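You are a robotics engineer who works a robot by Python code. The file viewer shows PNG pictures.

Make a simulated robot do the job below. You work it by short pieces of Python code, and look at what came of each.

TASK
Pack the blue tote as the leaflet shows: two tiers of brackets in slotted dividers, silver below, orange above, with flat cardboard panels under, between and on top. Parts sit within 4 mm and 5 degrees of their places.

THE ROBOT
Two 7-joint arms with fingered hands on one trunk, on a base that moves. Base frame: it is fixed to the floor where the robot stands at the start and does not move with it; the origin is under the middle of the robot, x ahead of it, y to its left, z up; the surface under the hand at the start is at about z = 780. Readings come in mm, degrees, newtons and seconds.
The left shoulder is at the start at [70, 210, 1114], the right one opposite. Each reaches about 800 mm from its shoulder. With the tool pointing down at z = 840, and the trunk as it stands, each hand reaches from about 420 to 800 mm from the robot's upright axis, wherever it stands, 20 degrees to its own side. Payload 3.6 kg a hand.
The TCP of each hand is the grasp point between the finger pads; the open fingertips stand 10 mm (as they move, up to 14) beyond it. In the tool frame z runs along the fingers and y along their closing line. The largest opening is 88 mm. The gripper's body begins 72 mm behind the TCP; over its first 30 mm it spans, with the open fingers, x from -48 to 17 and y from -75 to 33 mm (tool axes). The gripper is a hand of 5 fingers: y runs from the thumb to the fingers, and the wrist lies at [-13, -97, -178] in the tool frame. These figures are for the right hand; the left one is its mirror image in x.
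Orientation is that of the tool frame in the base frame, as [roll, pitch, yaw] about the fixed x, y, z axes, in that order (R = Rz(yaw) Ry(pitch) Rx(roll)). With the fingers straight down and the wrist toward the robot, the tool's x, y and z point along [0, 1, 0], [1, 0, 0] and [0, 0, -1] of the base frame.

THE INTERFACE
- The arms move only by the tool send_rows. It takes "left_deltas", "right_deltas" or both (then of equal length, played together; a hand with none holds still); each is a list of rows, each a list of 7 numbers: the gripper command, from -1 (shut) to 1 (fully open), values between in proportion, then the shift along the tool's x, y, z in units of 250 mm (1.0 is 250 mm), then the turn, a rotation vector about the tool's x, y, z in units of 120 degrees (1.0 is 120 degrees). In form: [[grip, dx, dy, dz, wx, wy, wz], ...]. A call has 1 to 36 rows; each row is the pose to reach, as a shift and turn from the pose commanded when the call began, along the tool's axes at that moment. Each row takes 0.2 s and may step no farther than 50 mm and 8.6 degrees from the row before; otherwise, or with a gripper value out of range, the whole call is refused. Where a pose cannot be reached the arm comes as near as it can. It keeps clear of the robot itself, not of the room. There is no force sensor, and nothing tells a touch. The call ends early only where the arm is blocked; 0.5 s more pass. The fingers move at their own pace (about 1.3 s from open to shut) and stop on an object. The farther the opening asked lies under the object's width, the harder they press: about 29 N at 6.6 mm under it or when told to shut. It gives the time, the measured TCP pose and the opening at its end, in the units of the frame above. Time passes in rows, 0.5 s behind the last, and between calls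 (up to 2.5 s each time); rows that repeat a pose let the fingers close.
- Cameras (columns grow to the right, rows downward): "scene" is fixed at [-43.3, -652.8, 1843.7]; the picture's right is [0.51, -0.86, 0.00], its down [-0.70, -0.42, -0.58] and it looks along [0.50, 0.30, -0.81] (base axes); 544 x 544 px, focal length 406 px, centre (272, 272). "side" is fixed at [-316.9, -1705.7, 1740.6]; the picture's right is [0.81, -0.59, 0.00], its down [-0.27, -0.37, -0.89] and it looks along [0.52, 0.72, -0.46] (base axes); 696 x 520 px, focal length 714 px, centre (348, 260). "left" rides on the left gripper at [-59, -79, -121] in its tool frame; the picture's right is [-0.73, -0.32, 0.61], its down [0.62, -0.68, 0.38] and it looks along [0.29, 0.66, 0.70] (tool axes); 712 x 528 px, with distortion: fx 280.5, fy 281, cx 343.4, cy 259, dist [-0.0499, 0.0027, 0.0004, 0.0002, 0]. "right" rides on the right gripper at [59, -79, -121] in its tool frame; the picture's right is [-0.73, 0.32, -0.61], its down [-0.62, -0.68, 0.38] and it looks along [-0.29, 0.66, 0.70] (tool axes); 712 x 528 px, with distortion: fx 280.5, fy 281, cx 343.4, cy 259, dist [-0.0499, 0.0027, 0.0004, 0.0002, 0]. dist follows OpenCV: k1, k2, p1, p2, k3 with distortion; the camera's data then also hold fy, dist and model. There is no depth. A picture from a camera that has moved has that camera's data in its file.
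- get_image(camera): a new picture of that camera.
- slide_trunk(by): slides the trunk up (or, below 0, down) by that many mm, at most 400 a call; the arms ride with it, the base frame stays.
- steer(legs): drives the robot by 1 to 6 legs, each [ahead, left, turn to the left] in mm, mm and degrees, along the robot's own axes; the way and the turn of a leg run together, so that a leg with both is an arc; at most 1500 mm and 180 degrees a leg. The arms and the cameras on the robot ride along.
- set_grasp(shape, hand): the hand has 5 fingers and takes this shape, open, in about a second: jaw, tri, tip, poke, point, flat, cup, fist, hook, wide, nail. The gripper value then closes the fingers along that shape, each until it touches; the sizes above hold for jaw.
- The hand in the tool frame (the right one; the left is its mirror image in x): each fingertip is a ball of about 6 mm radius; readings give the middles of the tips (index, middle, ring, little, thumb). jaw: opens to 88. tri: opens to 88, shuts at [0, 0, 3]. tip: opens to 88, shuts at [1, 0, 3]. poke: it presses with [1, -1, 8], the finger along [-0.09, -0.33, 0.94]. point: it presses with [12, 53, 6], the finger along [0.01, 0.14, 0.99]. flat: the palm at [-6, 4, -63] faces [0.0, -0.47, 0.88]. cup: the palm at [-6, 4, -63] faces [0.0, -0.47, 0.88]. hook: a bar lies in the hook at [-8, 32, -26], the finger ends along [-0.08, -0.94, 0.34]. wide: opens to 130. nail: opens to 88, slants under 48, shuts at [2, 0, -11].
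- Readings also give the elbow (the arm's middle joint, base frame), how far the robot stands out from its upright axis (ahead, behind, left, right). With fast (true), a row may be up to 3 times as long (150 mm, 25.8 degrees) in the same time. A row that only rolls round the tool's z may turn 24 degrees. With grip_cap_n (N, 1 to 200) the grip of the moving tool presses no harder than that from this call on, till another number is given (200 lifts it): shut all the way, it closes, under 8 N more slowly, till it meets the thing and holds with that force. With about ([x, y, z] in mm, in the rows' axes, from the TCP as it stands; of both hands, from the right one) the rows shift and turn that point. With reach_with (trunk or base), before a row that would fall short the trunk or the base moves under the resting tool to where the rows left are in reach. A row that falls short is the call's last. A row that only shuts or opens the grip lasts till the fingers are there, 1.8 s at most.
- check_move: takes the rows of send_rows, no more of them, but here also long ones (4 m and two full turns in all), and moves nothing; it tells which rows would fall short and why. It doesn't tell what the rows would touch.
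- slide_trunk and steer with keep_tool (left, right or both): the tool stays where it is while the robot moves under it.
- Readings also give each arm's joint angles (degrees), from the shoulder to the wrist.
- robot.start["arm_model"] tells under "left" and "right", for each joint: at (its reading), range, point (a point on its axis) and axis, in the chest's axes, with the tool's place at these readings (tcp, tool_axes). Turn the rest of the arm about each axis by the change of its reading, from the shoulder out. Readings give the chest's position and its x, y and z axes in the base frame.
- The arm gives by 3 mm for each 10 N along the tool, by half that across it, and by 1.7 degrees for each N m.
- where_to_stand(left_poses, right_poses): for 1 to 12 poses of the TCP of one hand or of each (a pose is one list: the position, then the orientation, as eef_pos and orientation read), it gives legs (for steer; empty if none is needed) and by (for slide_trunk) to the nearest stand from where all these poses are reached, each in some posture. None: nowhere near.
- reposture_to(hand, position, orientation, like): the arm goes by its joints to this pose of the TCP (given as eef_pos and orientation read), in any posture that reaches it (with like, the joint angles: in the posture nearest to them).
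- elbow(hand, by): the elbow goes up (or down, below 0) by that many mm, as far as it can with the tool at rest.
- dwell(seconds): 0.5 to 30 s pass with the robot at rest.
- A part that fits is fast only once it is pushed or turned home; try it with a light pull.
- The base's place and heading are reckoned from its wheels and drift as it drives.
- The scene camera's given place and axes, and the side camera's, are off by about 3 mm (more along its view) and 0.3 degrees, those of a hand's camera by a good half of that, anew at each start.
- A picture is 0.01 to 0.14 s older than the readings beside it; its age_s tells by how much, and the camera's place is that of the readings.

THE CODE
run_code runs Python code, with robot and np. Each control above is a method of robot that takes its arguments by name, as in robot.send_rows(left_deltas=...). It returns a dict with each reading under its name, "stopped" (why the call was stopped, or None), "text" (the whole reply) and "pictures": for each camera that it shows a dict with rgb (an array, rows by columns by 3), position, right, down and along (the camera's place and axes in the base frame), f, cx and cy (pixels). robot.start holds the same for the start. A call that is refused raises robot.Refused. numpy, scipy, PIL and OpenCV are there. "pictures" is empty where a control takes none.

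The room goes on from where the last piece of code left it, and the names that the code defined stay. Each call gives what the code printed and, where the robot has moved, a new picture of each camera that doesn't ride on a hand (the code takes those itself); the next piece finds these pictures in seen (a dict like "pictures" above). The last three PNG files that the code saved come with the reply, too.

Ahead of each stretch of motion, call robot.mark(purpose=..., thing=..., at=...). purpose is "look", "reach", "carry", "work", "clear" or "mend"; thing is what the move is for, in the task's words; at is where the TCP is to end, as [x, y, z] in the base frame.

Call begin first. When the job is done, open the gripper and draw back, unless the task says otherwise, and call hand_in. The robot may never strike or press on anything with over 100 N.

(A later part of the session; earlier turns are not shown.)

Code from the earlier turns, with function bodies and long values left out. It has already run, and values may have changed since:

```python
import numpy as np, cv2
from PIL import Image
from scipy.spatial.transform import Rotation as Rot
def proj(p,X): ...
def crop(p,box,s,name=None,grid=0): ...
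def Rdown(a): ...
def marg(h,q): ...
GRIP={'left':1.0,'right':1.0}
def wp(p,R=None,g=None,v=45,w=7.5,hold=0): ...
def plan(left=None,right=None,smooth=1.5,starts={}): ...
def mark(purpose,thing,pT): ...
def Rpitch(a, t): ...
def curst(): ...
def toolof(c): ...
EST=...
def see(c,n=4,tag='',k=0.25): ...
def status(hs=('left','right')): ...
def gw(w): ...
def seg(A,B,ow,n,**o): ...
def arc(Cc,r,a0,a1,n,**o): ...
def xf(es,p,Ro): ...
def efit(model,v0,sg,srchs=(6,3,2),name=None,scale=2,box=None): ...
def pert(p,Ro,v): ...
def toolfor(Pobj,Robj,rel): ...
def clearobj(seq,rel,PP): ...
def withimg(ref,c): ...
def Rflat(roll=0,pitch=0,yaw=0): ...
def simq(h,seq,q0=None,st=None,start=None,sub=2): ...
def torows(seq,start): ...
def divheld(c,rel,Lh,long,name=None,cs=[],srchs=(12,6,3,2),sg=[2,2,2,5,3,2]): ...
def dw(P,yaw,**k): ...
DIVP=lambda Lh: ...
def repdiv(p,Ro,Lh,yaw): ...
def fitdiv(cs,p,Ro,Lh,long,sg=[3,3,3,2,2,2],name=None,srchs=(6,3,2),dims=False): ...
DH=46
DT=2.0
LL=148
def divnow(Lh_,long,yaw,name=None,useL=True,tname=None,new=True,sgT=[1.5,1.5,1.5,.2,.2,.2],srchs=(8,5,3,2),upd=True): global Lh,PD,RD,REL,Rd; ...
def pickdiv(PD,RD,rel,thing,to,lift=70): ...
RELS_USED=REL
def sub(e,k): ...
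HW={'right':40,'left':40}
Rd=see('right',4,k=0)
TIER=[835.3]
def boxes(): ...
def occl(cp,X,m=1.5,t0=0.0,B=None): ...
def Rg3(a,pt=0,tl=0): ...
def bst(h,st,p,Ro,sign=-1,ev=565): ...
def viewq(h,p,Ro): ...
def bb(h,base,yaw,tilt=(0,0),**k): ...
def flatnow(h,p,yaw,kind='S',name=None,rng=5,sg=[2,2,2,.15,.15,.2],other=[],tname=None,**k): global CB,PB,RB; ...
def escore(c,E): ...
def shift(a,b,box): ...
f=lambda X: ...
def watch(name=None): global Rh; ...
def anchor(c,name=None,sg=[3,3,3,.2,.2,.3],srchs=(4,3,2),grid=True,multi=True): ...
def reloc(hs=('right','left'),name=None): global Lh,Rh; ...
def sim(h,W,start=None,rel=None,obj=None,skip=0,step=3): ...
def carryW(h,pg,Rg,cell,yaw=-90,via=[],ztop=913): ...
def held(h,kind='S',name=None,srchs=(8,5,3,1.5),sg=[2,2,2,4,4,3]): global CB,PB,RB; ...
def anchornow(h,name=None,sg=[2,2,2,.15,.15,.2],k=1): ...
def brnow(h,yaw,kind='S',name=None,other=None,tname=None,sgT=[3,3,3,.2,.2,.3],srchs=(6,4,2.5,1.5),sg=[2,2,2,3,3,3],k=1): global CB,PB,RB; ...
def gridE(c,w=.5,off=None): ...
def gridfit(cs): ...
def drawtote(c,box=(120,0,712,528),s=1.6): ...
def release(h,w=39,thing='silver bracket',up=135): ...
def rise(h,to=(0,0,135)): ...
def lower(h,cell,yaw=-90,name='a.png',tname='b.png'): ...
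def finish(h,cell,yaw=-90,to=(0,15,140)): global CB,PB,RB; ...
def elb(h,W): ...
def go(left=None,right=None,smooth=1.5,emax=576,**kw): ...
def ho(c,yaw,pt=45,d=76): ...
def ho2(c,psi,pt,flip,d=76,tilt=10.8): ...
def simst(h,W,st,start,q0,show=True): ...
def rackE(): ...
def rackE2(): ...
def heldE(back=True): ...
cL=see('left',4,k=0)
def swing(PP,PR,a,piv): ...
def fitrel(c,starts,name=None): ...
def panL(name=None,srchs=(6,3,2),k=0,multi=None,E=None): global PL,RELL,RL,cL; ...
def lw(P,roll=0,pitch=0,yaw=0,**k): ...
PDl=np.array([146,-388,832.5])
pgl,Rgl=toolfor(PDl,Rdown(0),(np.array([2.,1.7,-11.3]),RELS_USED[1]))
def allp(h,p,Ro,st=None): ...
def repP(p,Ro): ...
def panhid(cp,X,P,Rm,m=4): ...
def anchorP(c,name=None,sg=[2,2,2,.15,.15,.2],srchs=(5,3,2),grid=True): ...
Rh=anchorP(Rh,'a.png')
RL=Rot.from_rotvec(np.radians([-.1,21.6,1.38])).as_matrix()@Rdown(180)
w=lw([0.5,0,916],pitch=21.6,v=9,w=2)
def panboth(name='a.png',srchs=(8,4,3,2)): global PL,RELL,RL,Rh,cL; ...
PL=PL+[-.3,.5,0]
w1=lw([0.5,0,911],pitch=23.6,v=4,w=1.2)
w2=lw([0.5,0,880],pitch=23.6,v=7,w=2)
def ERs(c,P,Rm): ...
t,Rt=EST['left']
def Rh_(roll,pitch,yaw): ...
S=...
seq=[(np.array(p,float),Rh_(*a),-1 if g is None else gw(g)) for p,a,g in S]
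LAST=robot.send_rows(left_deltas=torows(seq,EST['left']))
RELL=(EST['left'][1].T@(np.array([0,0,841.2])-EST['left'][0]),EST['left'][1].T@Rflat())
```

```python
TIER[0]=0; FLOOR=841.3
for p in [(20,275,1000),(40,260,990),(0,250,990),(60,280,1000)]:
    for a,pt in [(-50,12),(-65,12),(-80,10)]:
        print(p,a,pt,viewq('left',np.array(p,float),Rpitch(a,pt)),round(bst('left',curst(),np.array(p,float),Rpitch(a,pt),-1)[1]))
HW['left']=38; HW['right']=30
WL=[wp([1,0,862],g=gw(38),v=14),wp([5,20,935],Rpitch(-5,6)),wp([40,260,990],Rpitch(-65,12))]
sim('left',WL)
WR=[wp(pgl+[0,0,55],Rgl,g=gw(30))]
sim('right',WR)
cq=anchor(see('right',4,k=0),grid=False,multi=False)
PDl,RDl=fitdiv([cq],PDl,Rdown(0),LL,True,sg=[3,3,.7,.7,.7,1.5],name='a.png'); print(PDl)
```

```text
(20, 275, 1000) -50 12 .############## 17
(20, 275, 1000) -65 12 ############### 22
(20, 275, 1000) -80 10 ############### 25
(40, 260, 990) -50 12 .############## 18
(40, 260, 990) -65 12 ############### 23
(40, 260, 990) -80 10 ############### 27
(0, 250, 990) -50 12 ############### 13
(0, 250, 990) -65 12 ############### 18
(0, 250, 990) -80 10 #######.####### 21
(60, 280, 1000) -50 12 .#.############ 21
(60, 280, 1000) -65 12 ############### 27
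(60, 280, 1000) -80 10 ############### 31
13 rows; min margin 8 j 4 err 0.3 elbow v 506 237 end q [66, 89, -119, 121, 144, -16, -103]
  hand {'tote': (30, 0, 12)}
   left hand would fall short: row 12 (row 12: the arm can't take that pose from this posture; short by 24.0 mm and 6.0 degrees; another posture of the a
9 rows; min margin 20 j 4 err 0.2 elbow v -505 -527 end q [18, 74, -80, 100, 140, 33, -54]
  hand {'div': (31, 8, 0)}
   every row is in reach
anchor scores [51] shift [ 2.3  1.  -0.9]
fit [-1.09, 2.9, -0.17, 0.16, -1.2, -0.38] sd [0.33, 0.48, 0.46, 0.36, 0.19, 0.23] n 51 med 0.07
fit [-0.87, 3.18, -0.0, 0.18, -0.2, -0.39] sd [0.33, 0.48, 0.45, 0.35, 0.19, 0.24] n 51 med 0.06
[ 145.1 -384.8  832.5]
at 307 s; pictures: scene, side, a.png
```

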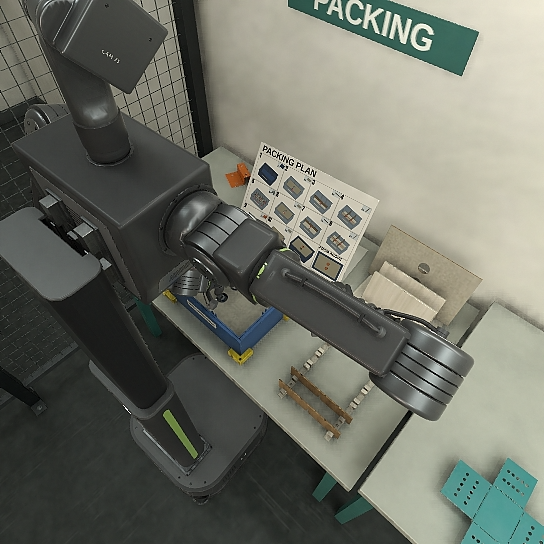

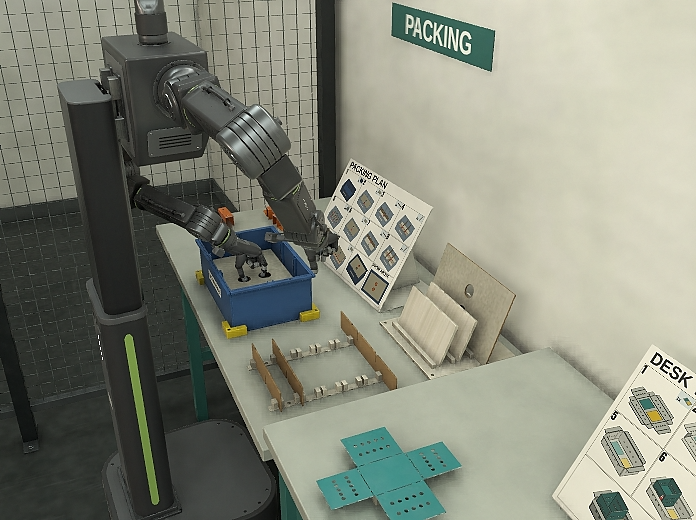

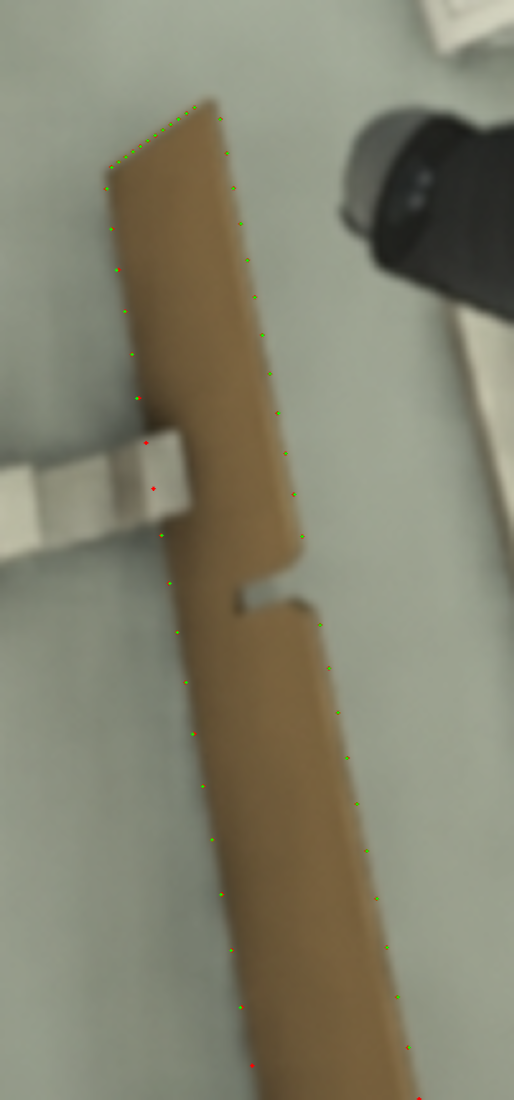

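```python
for via in [([30,30,945],(-35,3)),([50,50,955],(-55,0)),([40,20,950],(-50,0))]:
  for end in [([50,255,995],(-75,8)),([50,230,995],(-70,5)),([60,215,990],(-70,0))]:
    WL=[wp([1,0,862],g=gw(38),v=14),wp([5,3,905],Rpitch(-8,5)),wp(via[0],Rpitch(*via[1])),wp(end[0],Rpitch(*end[1]))]
    print(via,end,viewq('left',np.array(end[0],float),Rpitch(*end[1]))); sim('left',WL)
```

```text
([30, 30, 945], (-35, 3)) ([50, 255, 995], (-75, 8)) ###############
14 rows; min margin 11 j 4 err 0.3 elbow v 504 237 end q [27, 85, -72, 119, 119, -28, -82]
  hand {'tote': (29, 0, 12)}
   every row is in reach
([30, 30, 945], (-35, 3)) ([50, 230, 995], (-70, 5)) ###############
13 rows; min margin 10 j 4 err 0.2 elbow v 502 237 end q [23, 83, -68, 125, 93, -24, -53]
  hand {'tote': (30, 0, 12)}
   every row is in reach
([30, 30, 945], (-35, 3)) ([60, 215, 990], (-70, 0)) .##############
13 rows; min margin 11 j 4 err 0.3 elbow v 495 237 end q [22, 77, -63, 126, 76, -33, -35]
  hand {'tote': (30, 0, 12)}
   every row is in reach
([50, 50, 955], (-55, 0)) ([50, 255, 995], (-75, 8)) ###############
16 rows; min margin 14 j 4 err 0.3 elbow v 503 237 end q [21, 85, -65, 119, 118, -29, -81]
  hand {'tote': (30, 0, 12)}
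   every row is in reach
([50, 50, 955], (-55, 0)) ([50, 230, 995], (-70, 5)) ###############
15 rows; min margin 13 j 4 err 0.2 elbow v 502 237 end q [20, 83, -64, 125, 93, -25, -52]
  hand {'tote': (30, 0, 12)}
   every row is in reach
([50, 50, 955], (-55, 0)) ([60, 215, 990], (-70, 0)) .##############
15 rows; min margin 13 j 4 err 0.2 elbow v 494 237 end q [21, 77, -62, 126, 76, -33, -35]
  hand {'tote': (30, 0, 12)}
   every row is in reach
([40, 20, 950], (-50, 0)) ([50, 255, 995], (-75, 8)) ###############
16 rows; min margin 13 j 4 err 0.2 elbow v 503 237 end q [21, 85, -65, 119, 118, -29, -81]
  hand {'tote': (30, 0, 12)}
   every row is in reach
([40, 20, 950], (-50, 0)) ([50, 230, 995], (-70, 5)) ###############
15 rows; min margin 12 j 4 err 0.2 elbow v 501 237 end q [19, 83, -64, 125, 93, -25, -52]
  hand {'tote': (30, 0, 12)}
   every row is in reach
([40, 20, 950], (-50, 0)) ([60, 215, 990], (-70, 0)) .##############
15 rows; min margin 13 j 4 err 0.2 elbow v 494 237 end q [19, 77, -60, 126, 76, -34, -35]
  hand {'tote': (30, 0, 12)}
   every row is in reach
at 307 s; pictures: scene, side
```

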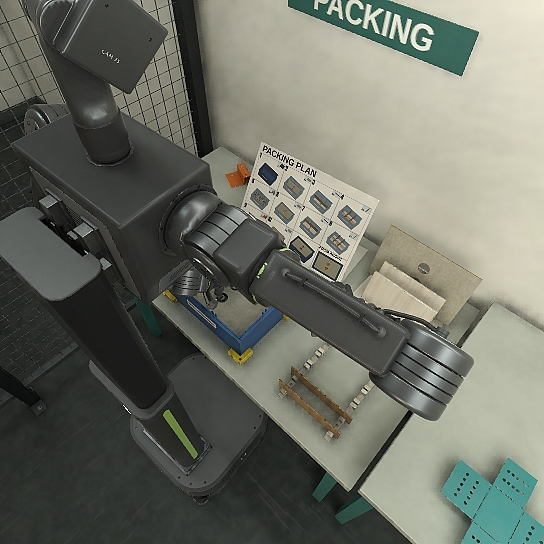

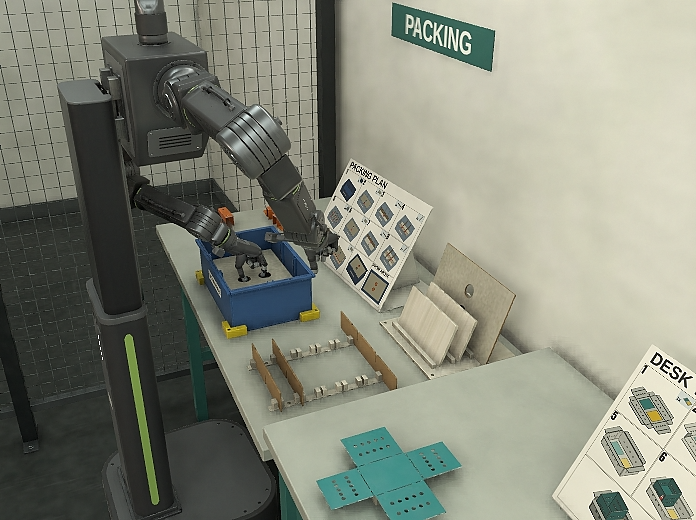

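```python
RELl=(np.array([-1.,1.7,-11.3]),RELS_USED[1]); pgl,Rgl=toolfor(PDl,Rdown(0),RELl)
WL=[wp([1,0,862],g=gw(38),v=14),wp([5,3,905],Rpitch(-8,5)),wp([32,32,946],Rpitch(-38,3)),wp([50,235,995],Rpitch(-72,5))]
WR=[wp(pgl+[0,0,55],Rgl,g=gw(30))]
mark('reach','long divider',pgl)
go(left=WL,right=WR)
Lh=anchor(see('left',4,k=.5),'b.png',grid=False); EST['left']=toolof(Lh)
PD,RD=fitdiv([see('right',4,k=.4)],PDl,Rdown(0),LL,True,sg=[3,3,.7,.7,.7,1.5],name='a.png'); print(PD)
v=efit(lambda v:[(Lh,xf(ERs(Lh,PL,RL),*pert(PL,RL,v)))],[0]*6,[3,3,3,3,3,3],srchs=(4,3,2)); repP(*pert(PL,RL,v))
```

```text
left est [ 50. 235. 995.] read-est [ 0.4 -0.6 -1.2] [0.06, 0.13, 0.19] w 36.3 q [23, 83, -68, 124, 98, -26, -58] elb [-156.  503. 1328.]
right est [ 145.6 -383.8  876.1] read-est [-0.8 -0.   2.8] [0.0, -0.0, 0.08] w 30.4 q [20, 75, -83, 101, 140, 35, -55] elb [-103. -508. 1279.]
t 311.2 chest [-237.  -15. 1381.] stopped None
anchor scores [78, 57, 58, 75, 58, 75, 6, 7, 13] shift [-2.   0.5 -1.8]
fit [-1.88, -2.52, -1.24, 0.45, -0.7, -0.33] sd [0.15, 0.41, 0.21, 0.17, 0.11, 0.1] n 83 med 0.09
fit [-1.56, -1.84, -1.32, 0.2, 0.0, -0.48] sd [0.15, 0.41, 0.21, 0.17, 0.11, 0.1] n 84 med 0.09
[ 143.6 -386.7  831.2]
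fit [0.32, 0.53, -0.16, -0.39, 0.04, -0.14] sd [0.09, 0.39, 0.2, 0.09, 0.14, 0.05] n 108 med 0.06
panel [  2.2  -0.2 841.5] rot [-0.25, -0.03, -0.06]
at 311 s; pictures: scene, side, b.png, a.png
```

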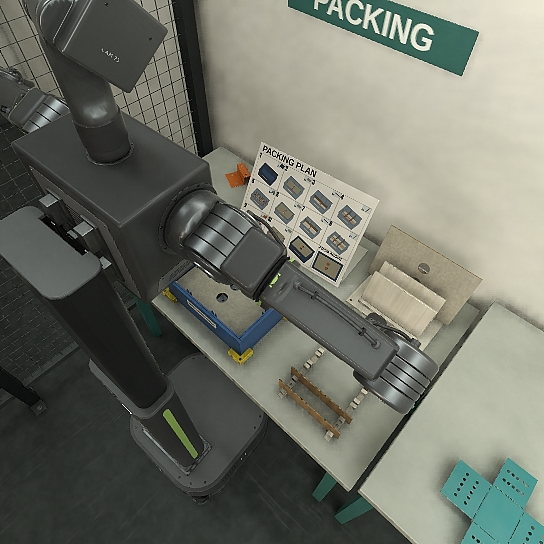

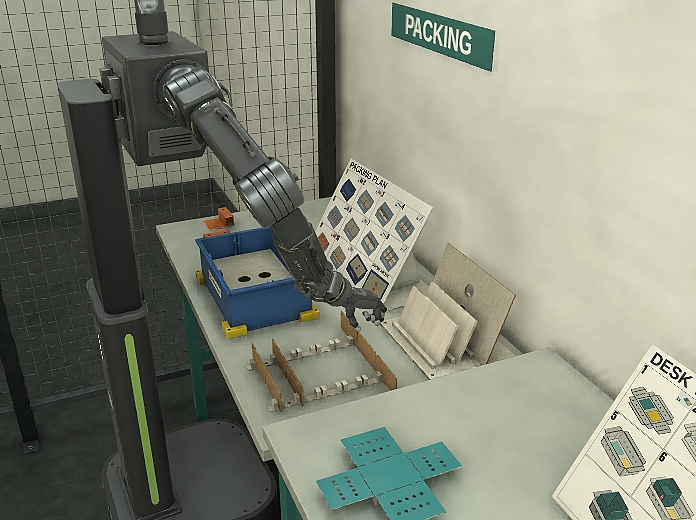

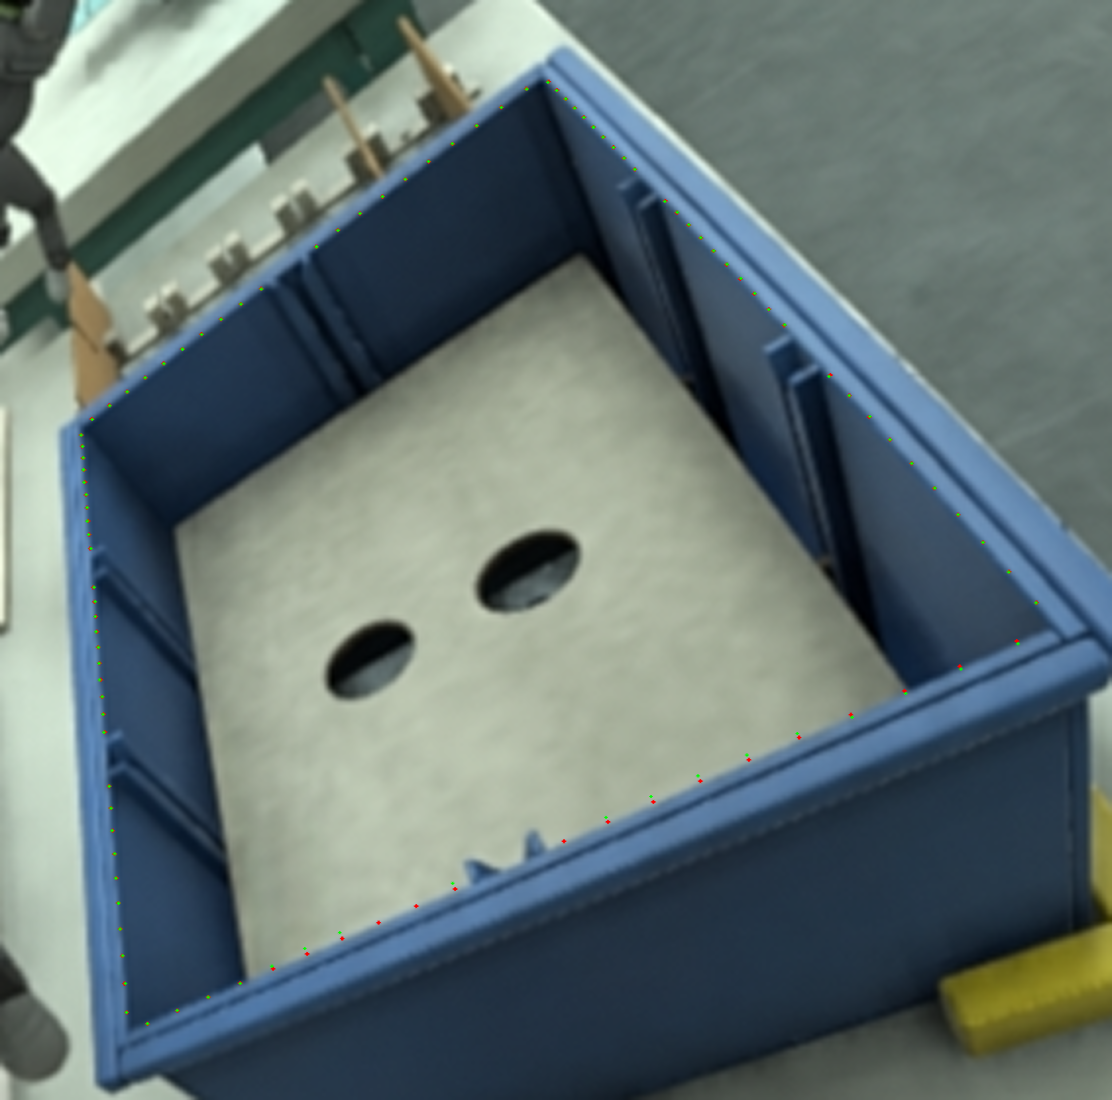

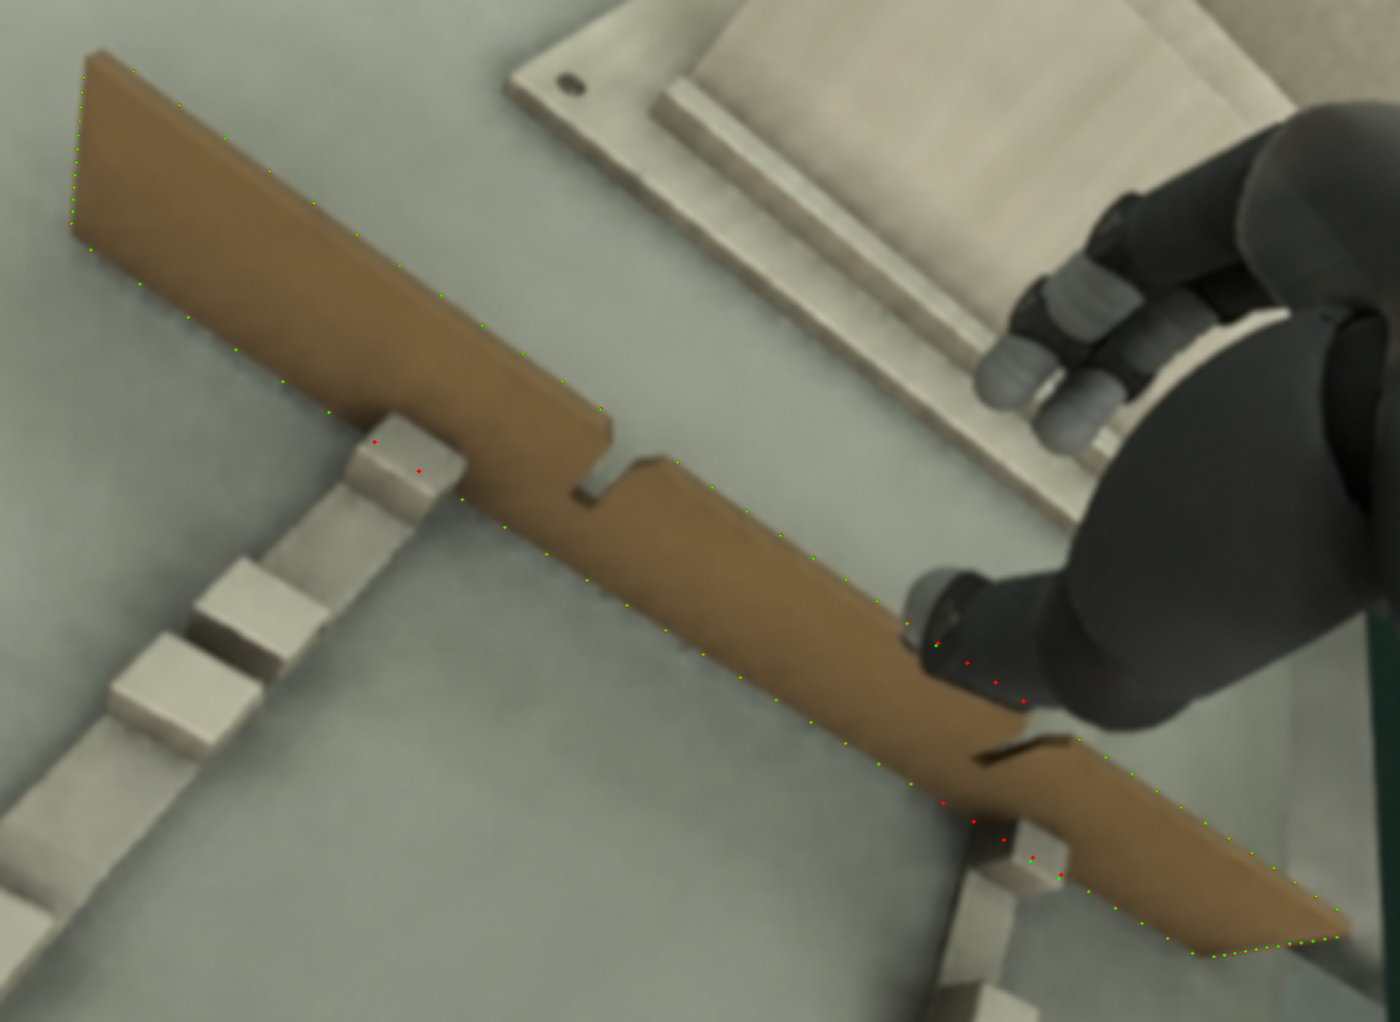

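```python
REL=RELl; pg,Rg_=toolfor(PD,RD,REL)
for via in ([135,-250,965],[170,-200,965]):
    W=[wp(pg,Rg_),wp(pg+[0,0,40],v=20),dw([144,-380,915],0),dw(via,0),dw([0,0,957],0),dw([0,0,887],0)]
    sim('right',W,rel=REL,obj=DIVP(LL),skip=6)
```

```text
17 rows; min margin 0 j 6 err 0.1 elbow v -285 -509 end q [-14, 17, -67, 106, 126, 73, -98]
  hand {'table': (41, 1, 0), 'tote': (35, 10, 0), 'div': (-7, 1, 0)}
  load {'tote': (0, 8)}
   every row is in reach
18 rows; min margin 0 j 5 err 3.0 elbow v -286 -508 end q [-13, 17, -68, 106, 127, 74, -98]
  hand {'table': (42, 1, 0), 'tote': (36, 10, 0), 'div': (-7, 1, 0)}
  load {'tote': (0, 9)}
   right hand would fall short: row 9 (row 9: joint 5 at its end (1 is at the shoulder); short by 10.0 mm and 0.0 degrees; another posture of the arm rea
at 311 s; pictures: scene, side
```

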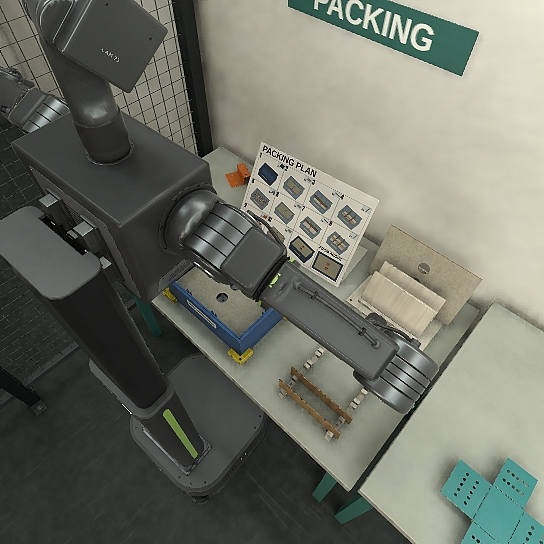

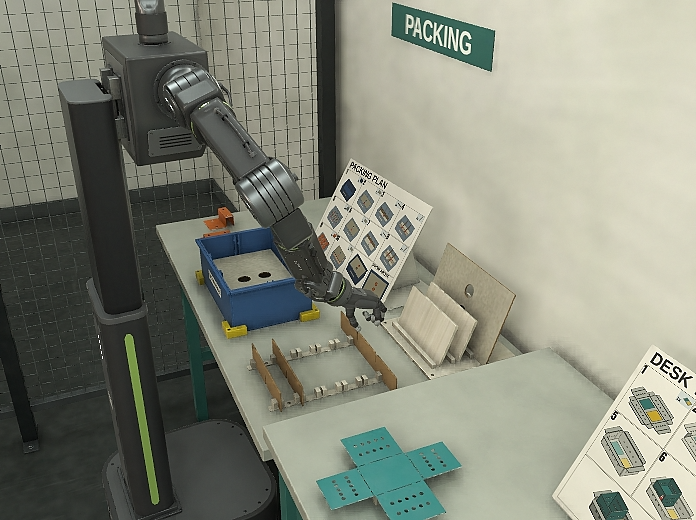

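```python
def dwp(P,yaw,pt=0,roll=0,**k): return wp(*toolfor(P,Rg3(yaw,pt,roll),REL),**k)
res=[]
for via in ([135,-250,975],[90,-250,975],[50,-250,975],[100,-180,975]):
  for yaw in (0,15,30):
    for pt in (0,15,30):
        W=[wp(pg,Rg_),wp(pg+[0,0,40],v=20),dw([144,-380,915],0),dwp(via,yaw,pt),dwp([25,-60,970],yaw*.6,pt*.7),dw([0,0,957],0)]
        pl=plan(right=W)['right']; s=simq('right',pl); Q=np.array([a[0] for a in s]); m=np.array([marg('right',q) for q in Q]).min(0)
        res.append((round(m.min()),via,yaw,pt,int(m.argmin()+1),len(pl),np.round(Q[-1]).astype(int).tolist(),clearobj(pl[6:],REL,DIVP(LL))['tote']))
for r_ in sorted(res,key=lambda a:-a[0])[:14]: print(r_)
```

```text
(0, [135, -250, 975], 0, 0, 6, 16, [-16, 17, -67, 120, 127, 81, -110], (7, 9))
(0, [135, -250, 975], 0, 15, 6, 16, [-16, 17, -67, 120, 127, 81, -110], (7, 9))
(0, [135, -250, 975], 0, 30, 6, 18, [-16, 17, -67, 120, 127, 81, -110], (7, 11))
(0, [135, -250, 975], 15, 0, 6, 16, [-16, 17, -67, 120, 127, 81, -110], (7, 9))
(0, [135, -250, 975], 15, 15, 6, 16, [-16, 17, -67, 120, 127, 81, -110], (7, 9))
(0, [135, -250, 975], 15, 30, 6, 19, [-16, 17, -67, 120, 127, 81, -110], (7, 12))
(0, [135, -250, 975], 30, 0, 6, 18, [-16, 17, -67, 120, 127, 81, -110], (3, 1))
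(0, [135, -250, 975], 30, 15, 6, 18, [-16, 17, -67, 120, 127, 81, -110], (7, 1))
(0, [135, -250, 975], 30, 30, 6, 20, [-16, 17, -67, 120, 127, 81, -110], (5, 1))
(0, [90, -250, 975], 0, 0, 6, 16, [-16, 17, -67, 120, 127, 81, -110], (7, 9))
(0, [90, -250, 975], 0, 15, 6, 16, [-16, 17, -67, 120, 127, 81, -110], (7, 9))
(0, [90, -250, 975], 0, 30, 6, 18, [-16, 17, -67, 120, 127, 81, -110], (7, 11))
(0, [90, -250, 975], 15, 0, 6, 16, [-16, 17, -67, 120, 127, 81, -110], (7, 9))
(0, [90, -250, 975], 15, 15, 6, 16, [-16, 17, -67, 120, 127, 81, -110], (4, 0))
at 311 s; pictures: none, as the robot has not moved
```

```python
pg=pickdiv(PD,RD,REL,'long divider',[0,0,876])
W=[wp(pg+[0,0,30],v=15),dw([144,-382,915],0),dw([115,-265,970],0,v=35),dw([20,-45,968],0,v=35),dw([0,0,957],0,v=20)]
sim('right',W,rel=REL,obj=DIVP(LL),skip=3)
```

```text
right est [ 144.  -385.6  819.8] read-est [ 0.1 -2.7 -0.3] [-0.1, 0.1, 0.05] w 22.7 q [16, 65, -82, 87, 131, 33, -46] elb [ -99. -485. 1234.]
t 313.3 chest [-237.  -15. 1381.] stopped None
right est [ 144.  -385.6  819.8] read-est [ 0.  -2.8 -0.4] [-0.1, 0.1, -0.05] w 0.1 q [16, 65, -82, 87, 131, 33, -46] elb [ -99. -485. 1234.]
t 314.7 chest [-237.  -15. 1381.] stopped None
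[[8.8, 2.6, 3.7], [-5.6, 4.1, 2.2], [-21.0, -6.0, -47.4], [-31.6, -6.5, -54.0], [1.1, -5.9, 2.0]]
18 rows; min margin 0 j 6 err 0.3 elbow v -286 -511 end q [-16, 17, -67, 120, 127, 81, -110]
  hand {'table': (31, 0, 0), 'tote': (42, 10, 0), 'div': (-7, 0, 0)}
  load {'tote': (7, 14), 'div': (30, 0)}
   every row is in reach
at 315 s; pictures: scene, side
```

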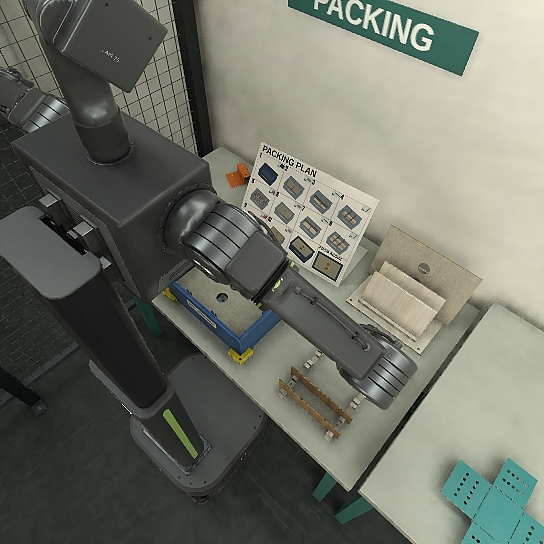

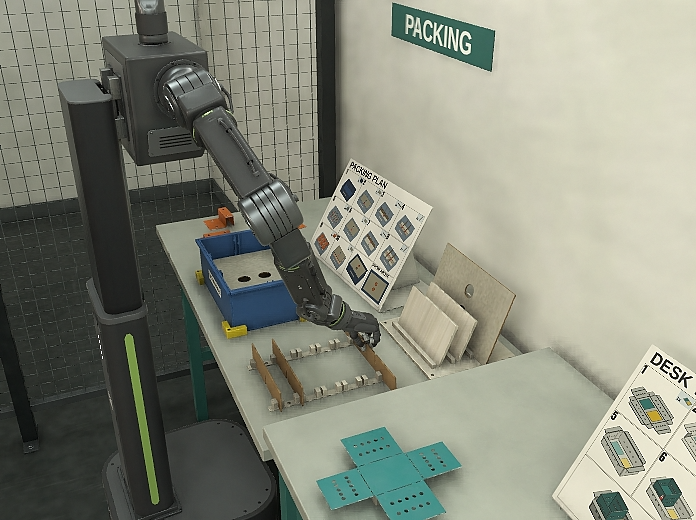

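```python
W=[wp(pg+[0,0,30],v=15),dw([144,-382,915],0),dw([115,-265,975],0,v=35),dw([20,-45,972],0,v=35),dw([0,0,959],0,v=20)]
go(right=W)
divnow(LL,True,0,name='a.png',tname='b.png',srchs=(12,6,3,2))
```

```text
right est [  0.5   1.  947.6] read-est [-1.9  0.8 -1.3] [-0.1, 0.0, -0.22] w 0.1 q [-26, 12, -58, 120, 122, 72, -117] elb [-283. -264. 1098.]
t 319.5 chest [-237.  -13. 1380.] stopped None
fit [0.04, -1.35, 0.86, 0.03, 0.0, -0.03] sd [0.12, 0.2, 0.11, 0.08, 0.09, 0.1] n 34 med 0.07
tool-est [-0.   1.4 -0.9]
fit [1.47, 0.13, -1.48, -0.56, 0.2, 7.08] sd [0.28, 1.98, 0.23, 0.12, 0.13, 0.07] n 79 med 0.39
fit [3.04, -5.35, -2.6, -0.05, 0.23, 7.44] sd [0.1, 0.45, 0.11, 0.07, 0.1, 0.03] n 117 med 0.21
divider in tool [-6.3  4.3 -8.2] [11.02, 0.5, -7.93]
divider [  2.5  -3.8 955.2] rot [-0.1, 0.22, 7.42] bottom ends [-16.8 142.9 908.5] [  21.5 -150.6  908.9]
at 320 s; pictures: scene, side, b.png, a.png
```

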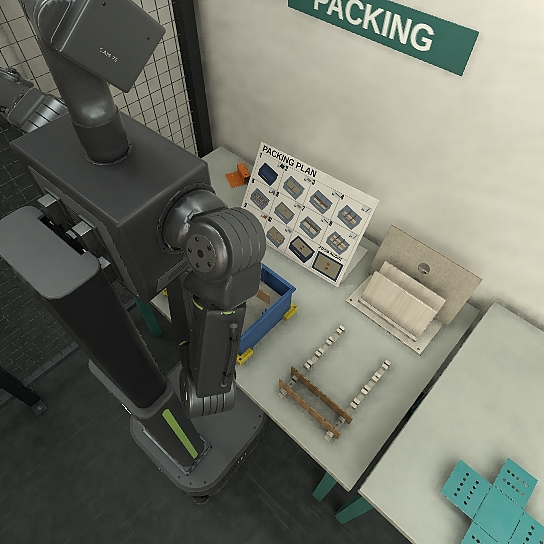

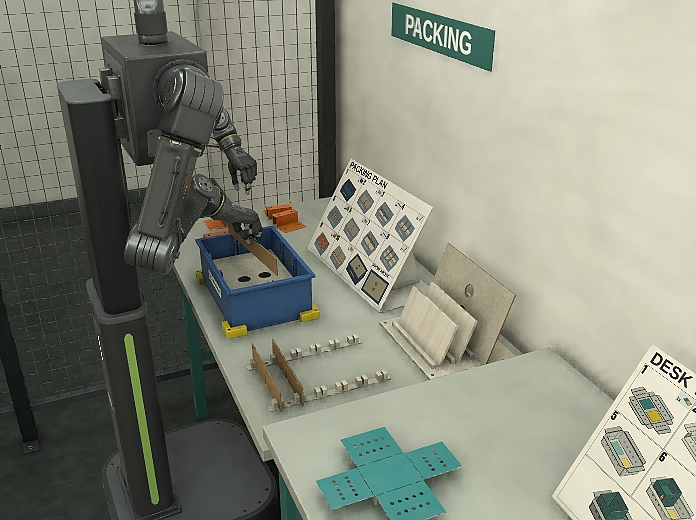

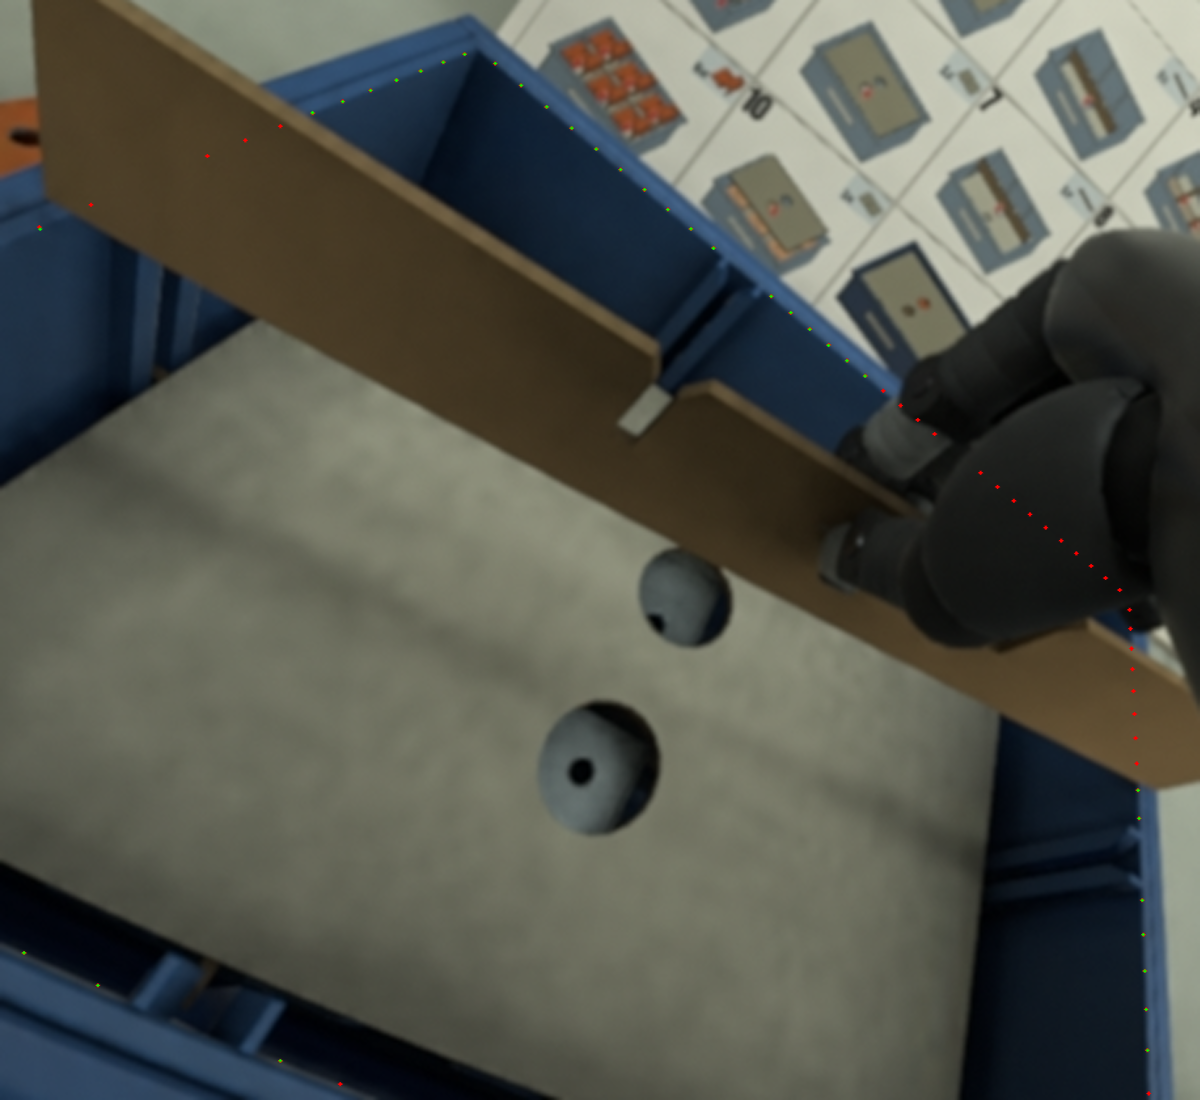

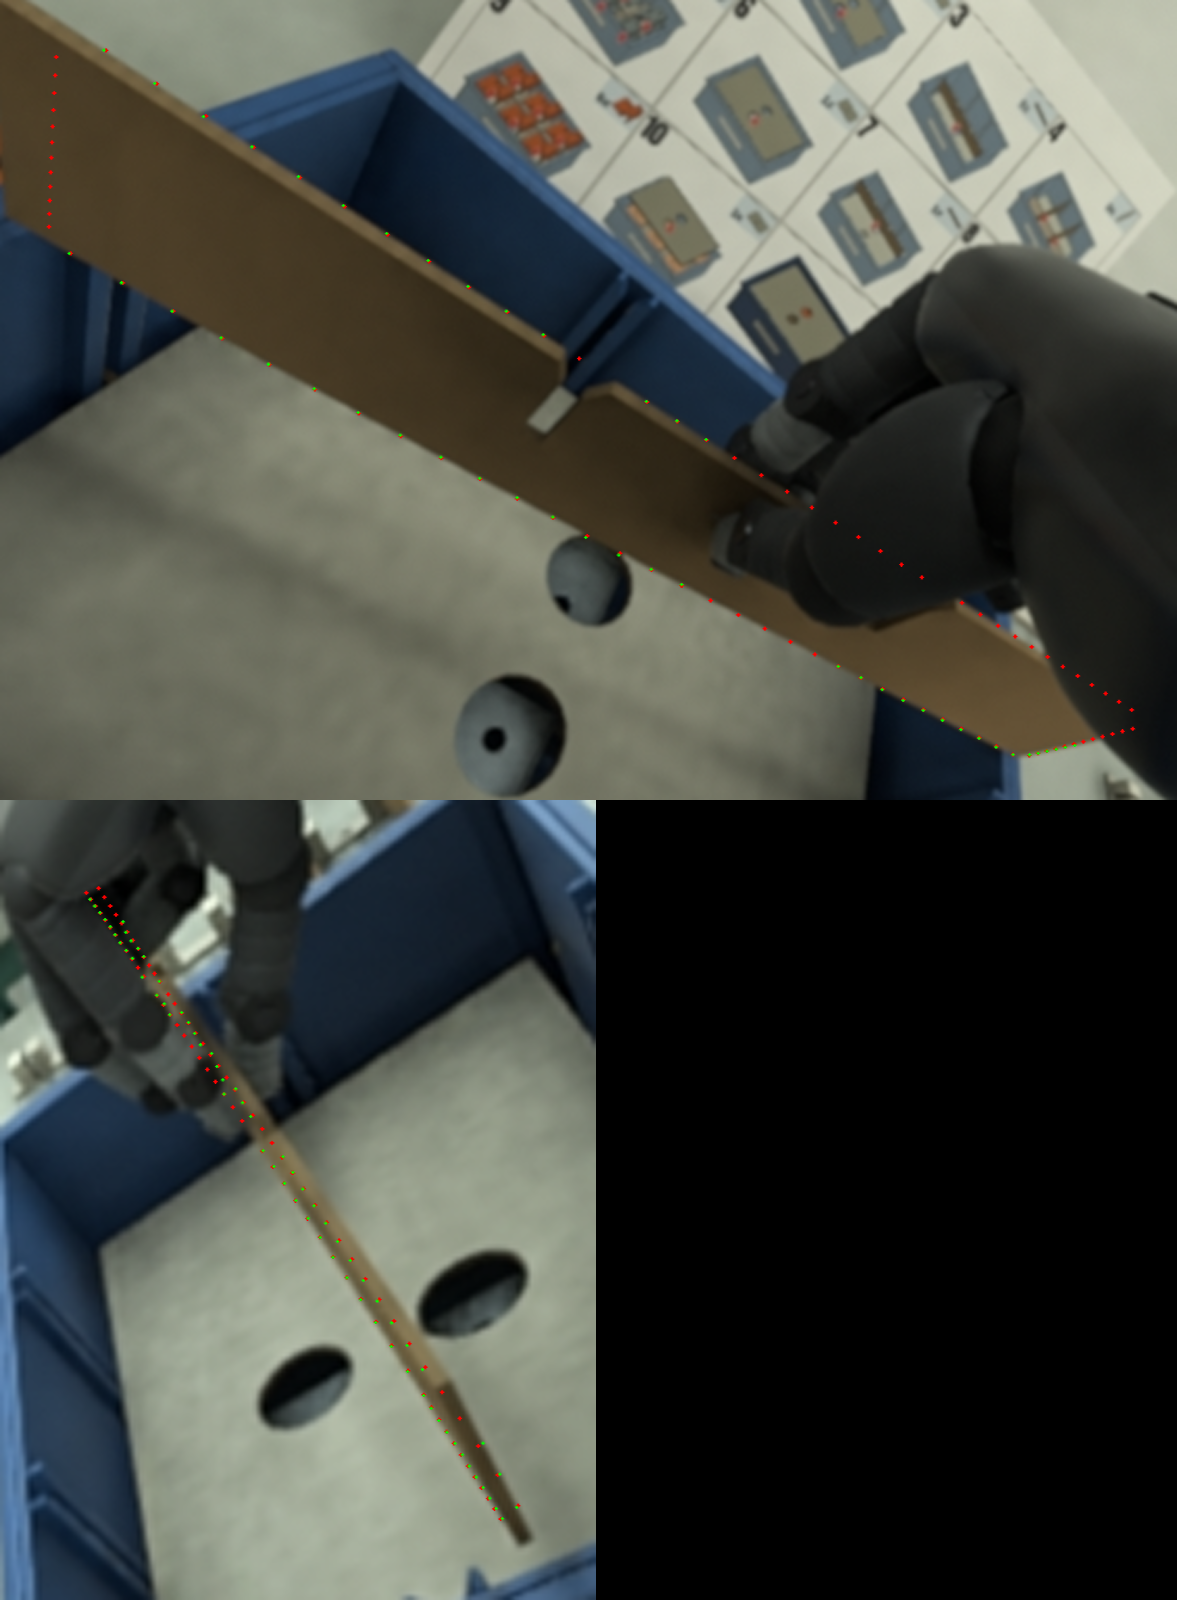

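```python
t,Rt=toolof(Rd)
REL=(np.array([-1,1.7,-11.3]),Rot.from_rotvec(np.radians([11,.5,-7.5])).as_matrix())
REL=divheld(Rd,REL,LL,True,'a.png',[],srchs=(10,5,3,2),sg=[3,3,3,3,3,3]); PD,RD=t+Rt@REL[0],Rt@REL[1]; repdiv(PD,RD,LL,0)
def drawdiv(c,P,Rm,L,name,sc=5,H=46):
    X=np.array([[a*L,b*2,z] for a in(1,-1) for b in(1,-1) for z in(0,H)]); W=P+X@Rm.T; uv=proj(c,W)
    b=(max(0,int(uv[:,0].min())-25),max(0,int(uv[:,1].min())-25),min(712,int(uv[:,0].max())+25),min(528,int(uv[:,1].max())+25)); sc=min(sc,1400/(b[2]-b[0]),1200/(b[3]-b[1])); im=crop(c,b,sc)
    for u in uv: cv2.circle(im,tuple(np.round((u-b[:2]+.5)*sc*8-4).astype(int).tolist()),14,(255,0,0),-1,cv2.LINE_AA,3)
    Image.fromarray(im).save(name)
drawdiv(Lh,PD,RD,LL,'b.png')
```

```text
fit [-0.63, 2.34, 0.15, -0.44, -1.45, -0.06] sd [0.3, 0.88, 0.32, 0.31, 0.27, 0.2] n 56 med 0.28
fit [-0.91, 1.73, 0.53, -0.36, -1.37, 0.08] sd [0.26, 0.72, 0.27, 0.25, 0.24, 0.16] n 60 med 0.14
divider in tool [  0.7   0.9 -12. ] [9.66, 0.07, -7.62]
divider [ -1.4   3.3 958.3] rot [-0.5, -1.14, 7.08] bottom ends [-18.7 149.8 910.4] [  17.7 -143.9  913.3]
at 320 s; pictures: a.png, b.png
```

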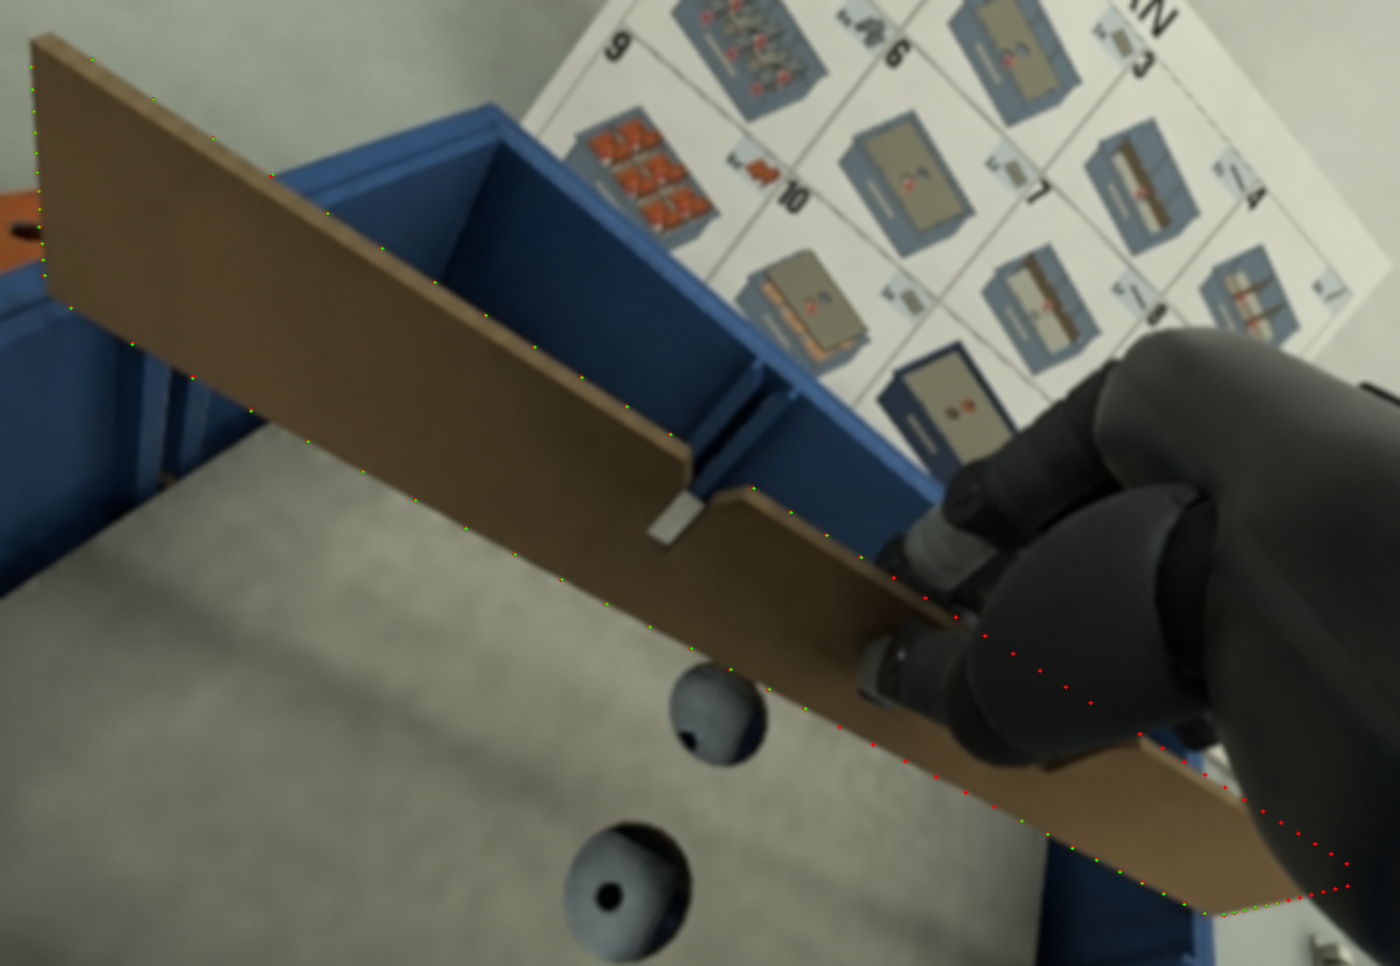

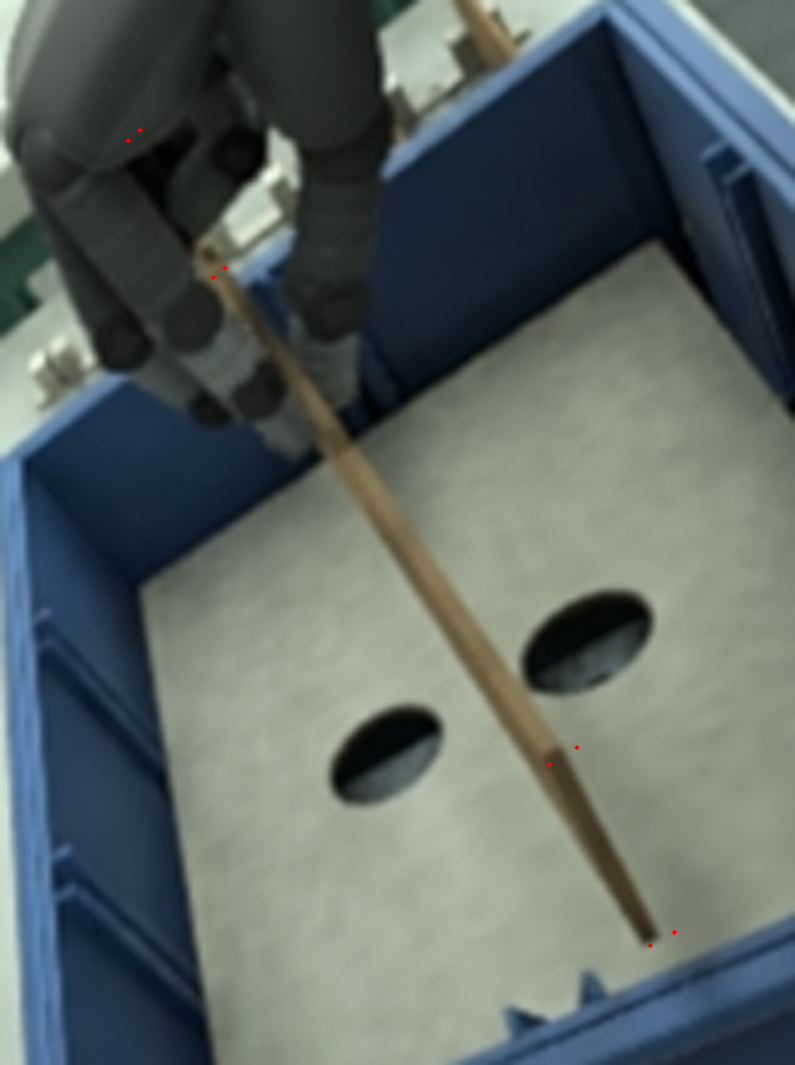

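```python
print(DH,DT)
PD=np.array([-.3,2.5,957.6]); RD=Rot.from_rotvec(np.radians([-.3,-.7,6.9])).as_matrix()@Rdown(0); REL=(Rt.T@(PD-t),Rt.T@RD)
go(right=[dw([0,0,956.5],0,v=5,w=3),dw([0,0,952.5],0,v=4)],k=0)
divnow(LL,True,0,name='a.png',tname='c.png',srchs=(6,3,2),useL=False); drawdiv(Lh,PD,RD,LL,'b.png')
```

```text
46 2.0
right est [  0.1   0.1 941.3] read-est [ 1.3 -2.4  3. ] [0.0, -0.02, 0.0] w 0.1 q [-30, 6, -54, 118, 118, 71, -115] elb [-298. -235. 1104.]
t 320.8 chest [-237.  -13. 1380.] stopped None
fit [-2.26, -0.31, -1.75, 0.05, 0.12, -0.05] sd [0.4, 0.28, 0.14, 0.09, 0.12, 0.1] n 30 med 0.06
tool-est [2.2 0.3 1.8]
fit [-0.49, 1.93, 0.24, -0.23, -0.54, -0.74] sd [0.4, 0.84, 0.31, 0.28, 0.3, 0.2] n 60 med 0.2
fit [-0.76, 1.57, 0.48, -0.19, -0.37, -0.66] sd [0.34, 0.68, 0.26, 0.22, 0.26, 0.16] n 60 med 0.16
divider in tool [  1.4   1.  -11.7] [9.71, 0.03, -6.78]
divider [  1.4   1.9 954.7] rot [-0.24, -0.49, -0.61] bottom ends [  3.4 149.7 907.6] [   0.2 -146.3  908.8]
at 321 s; pictures: scene, side, c.png, a.png, b.png
```

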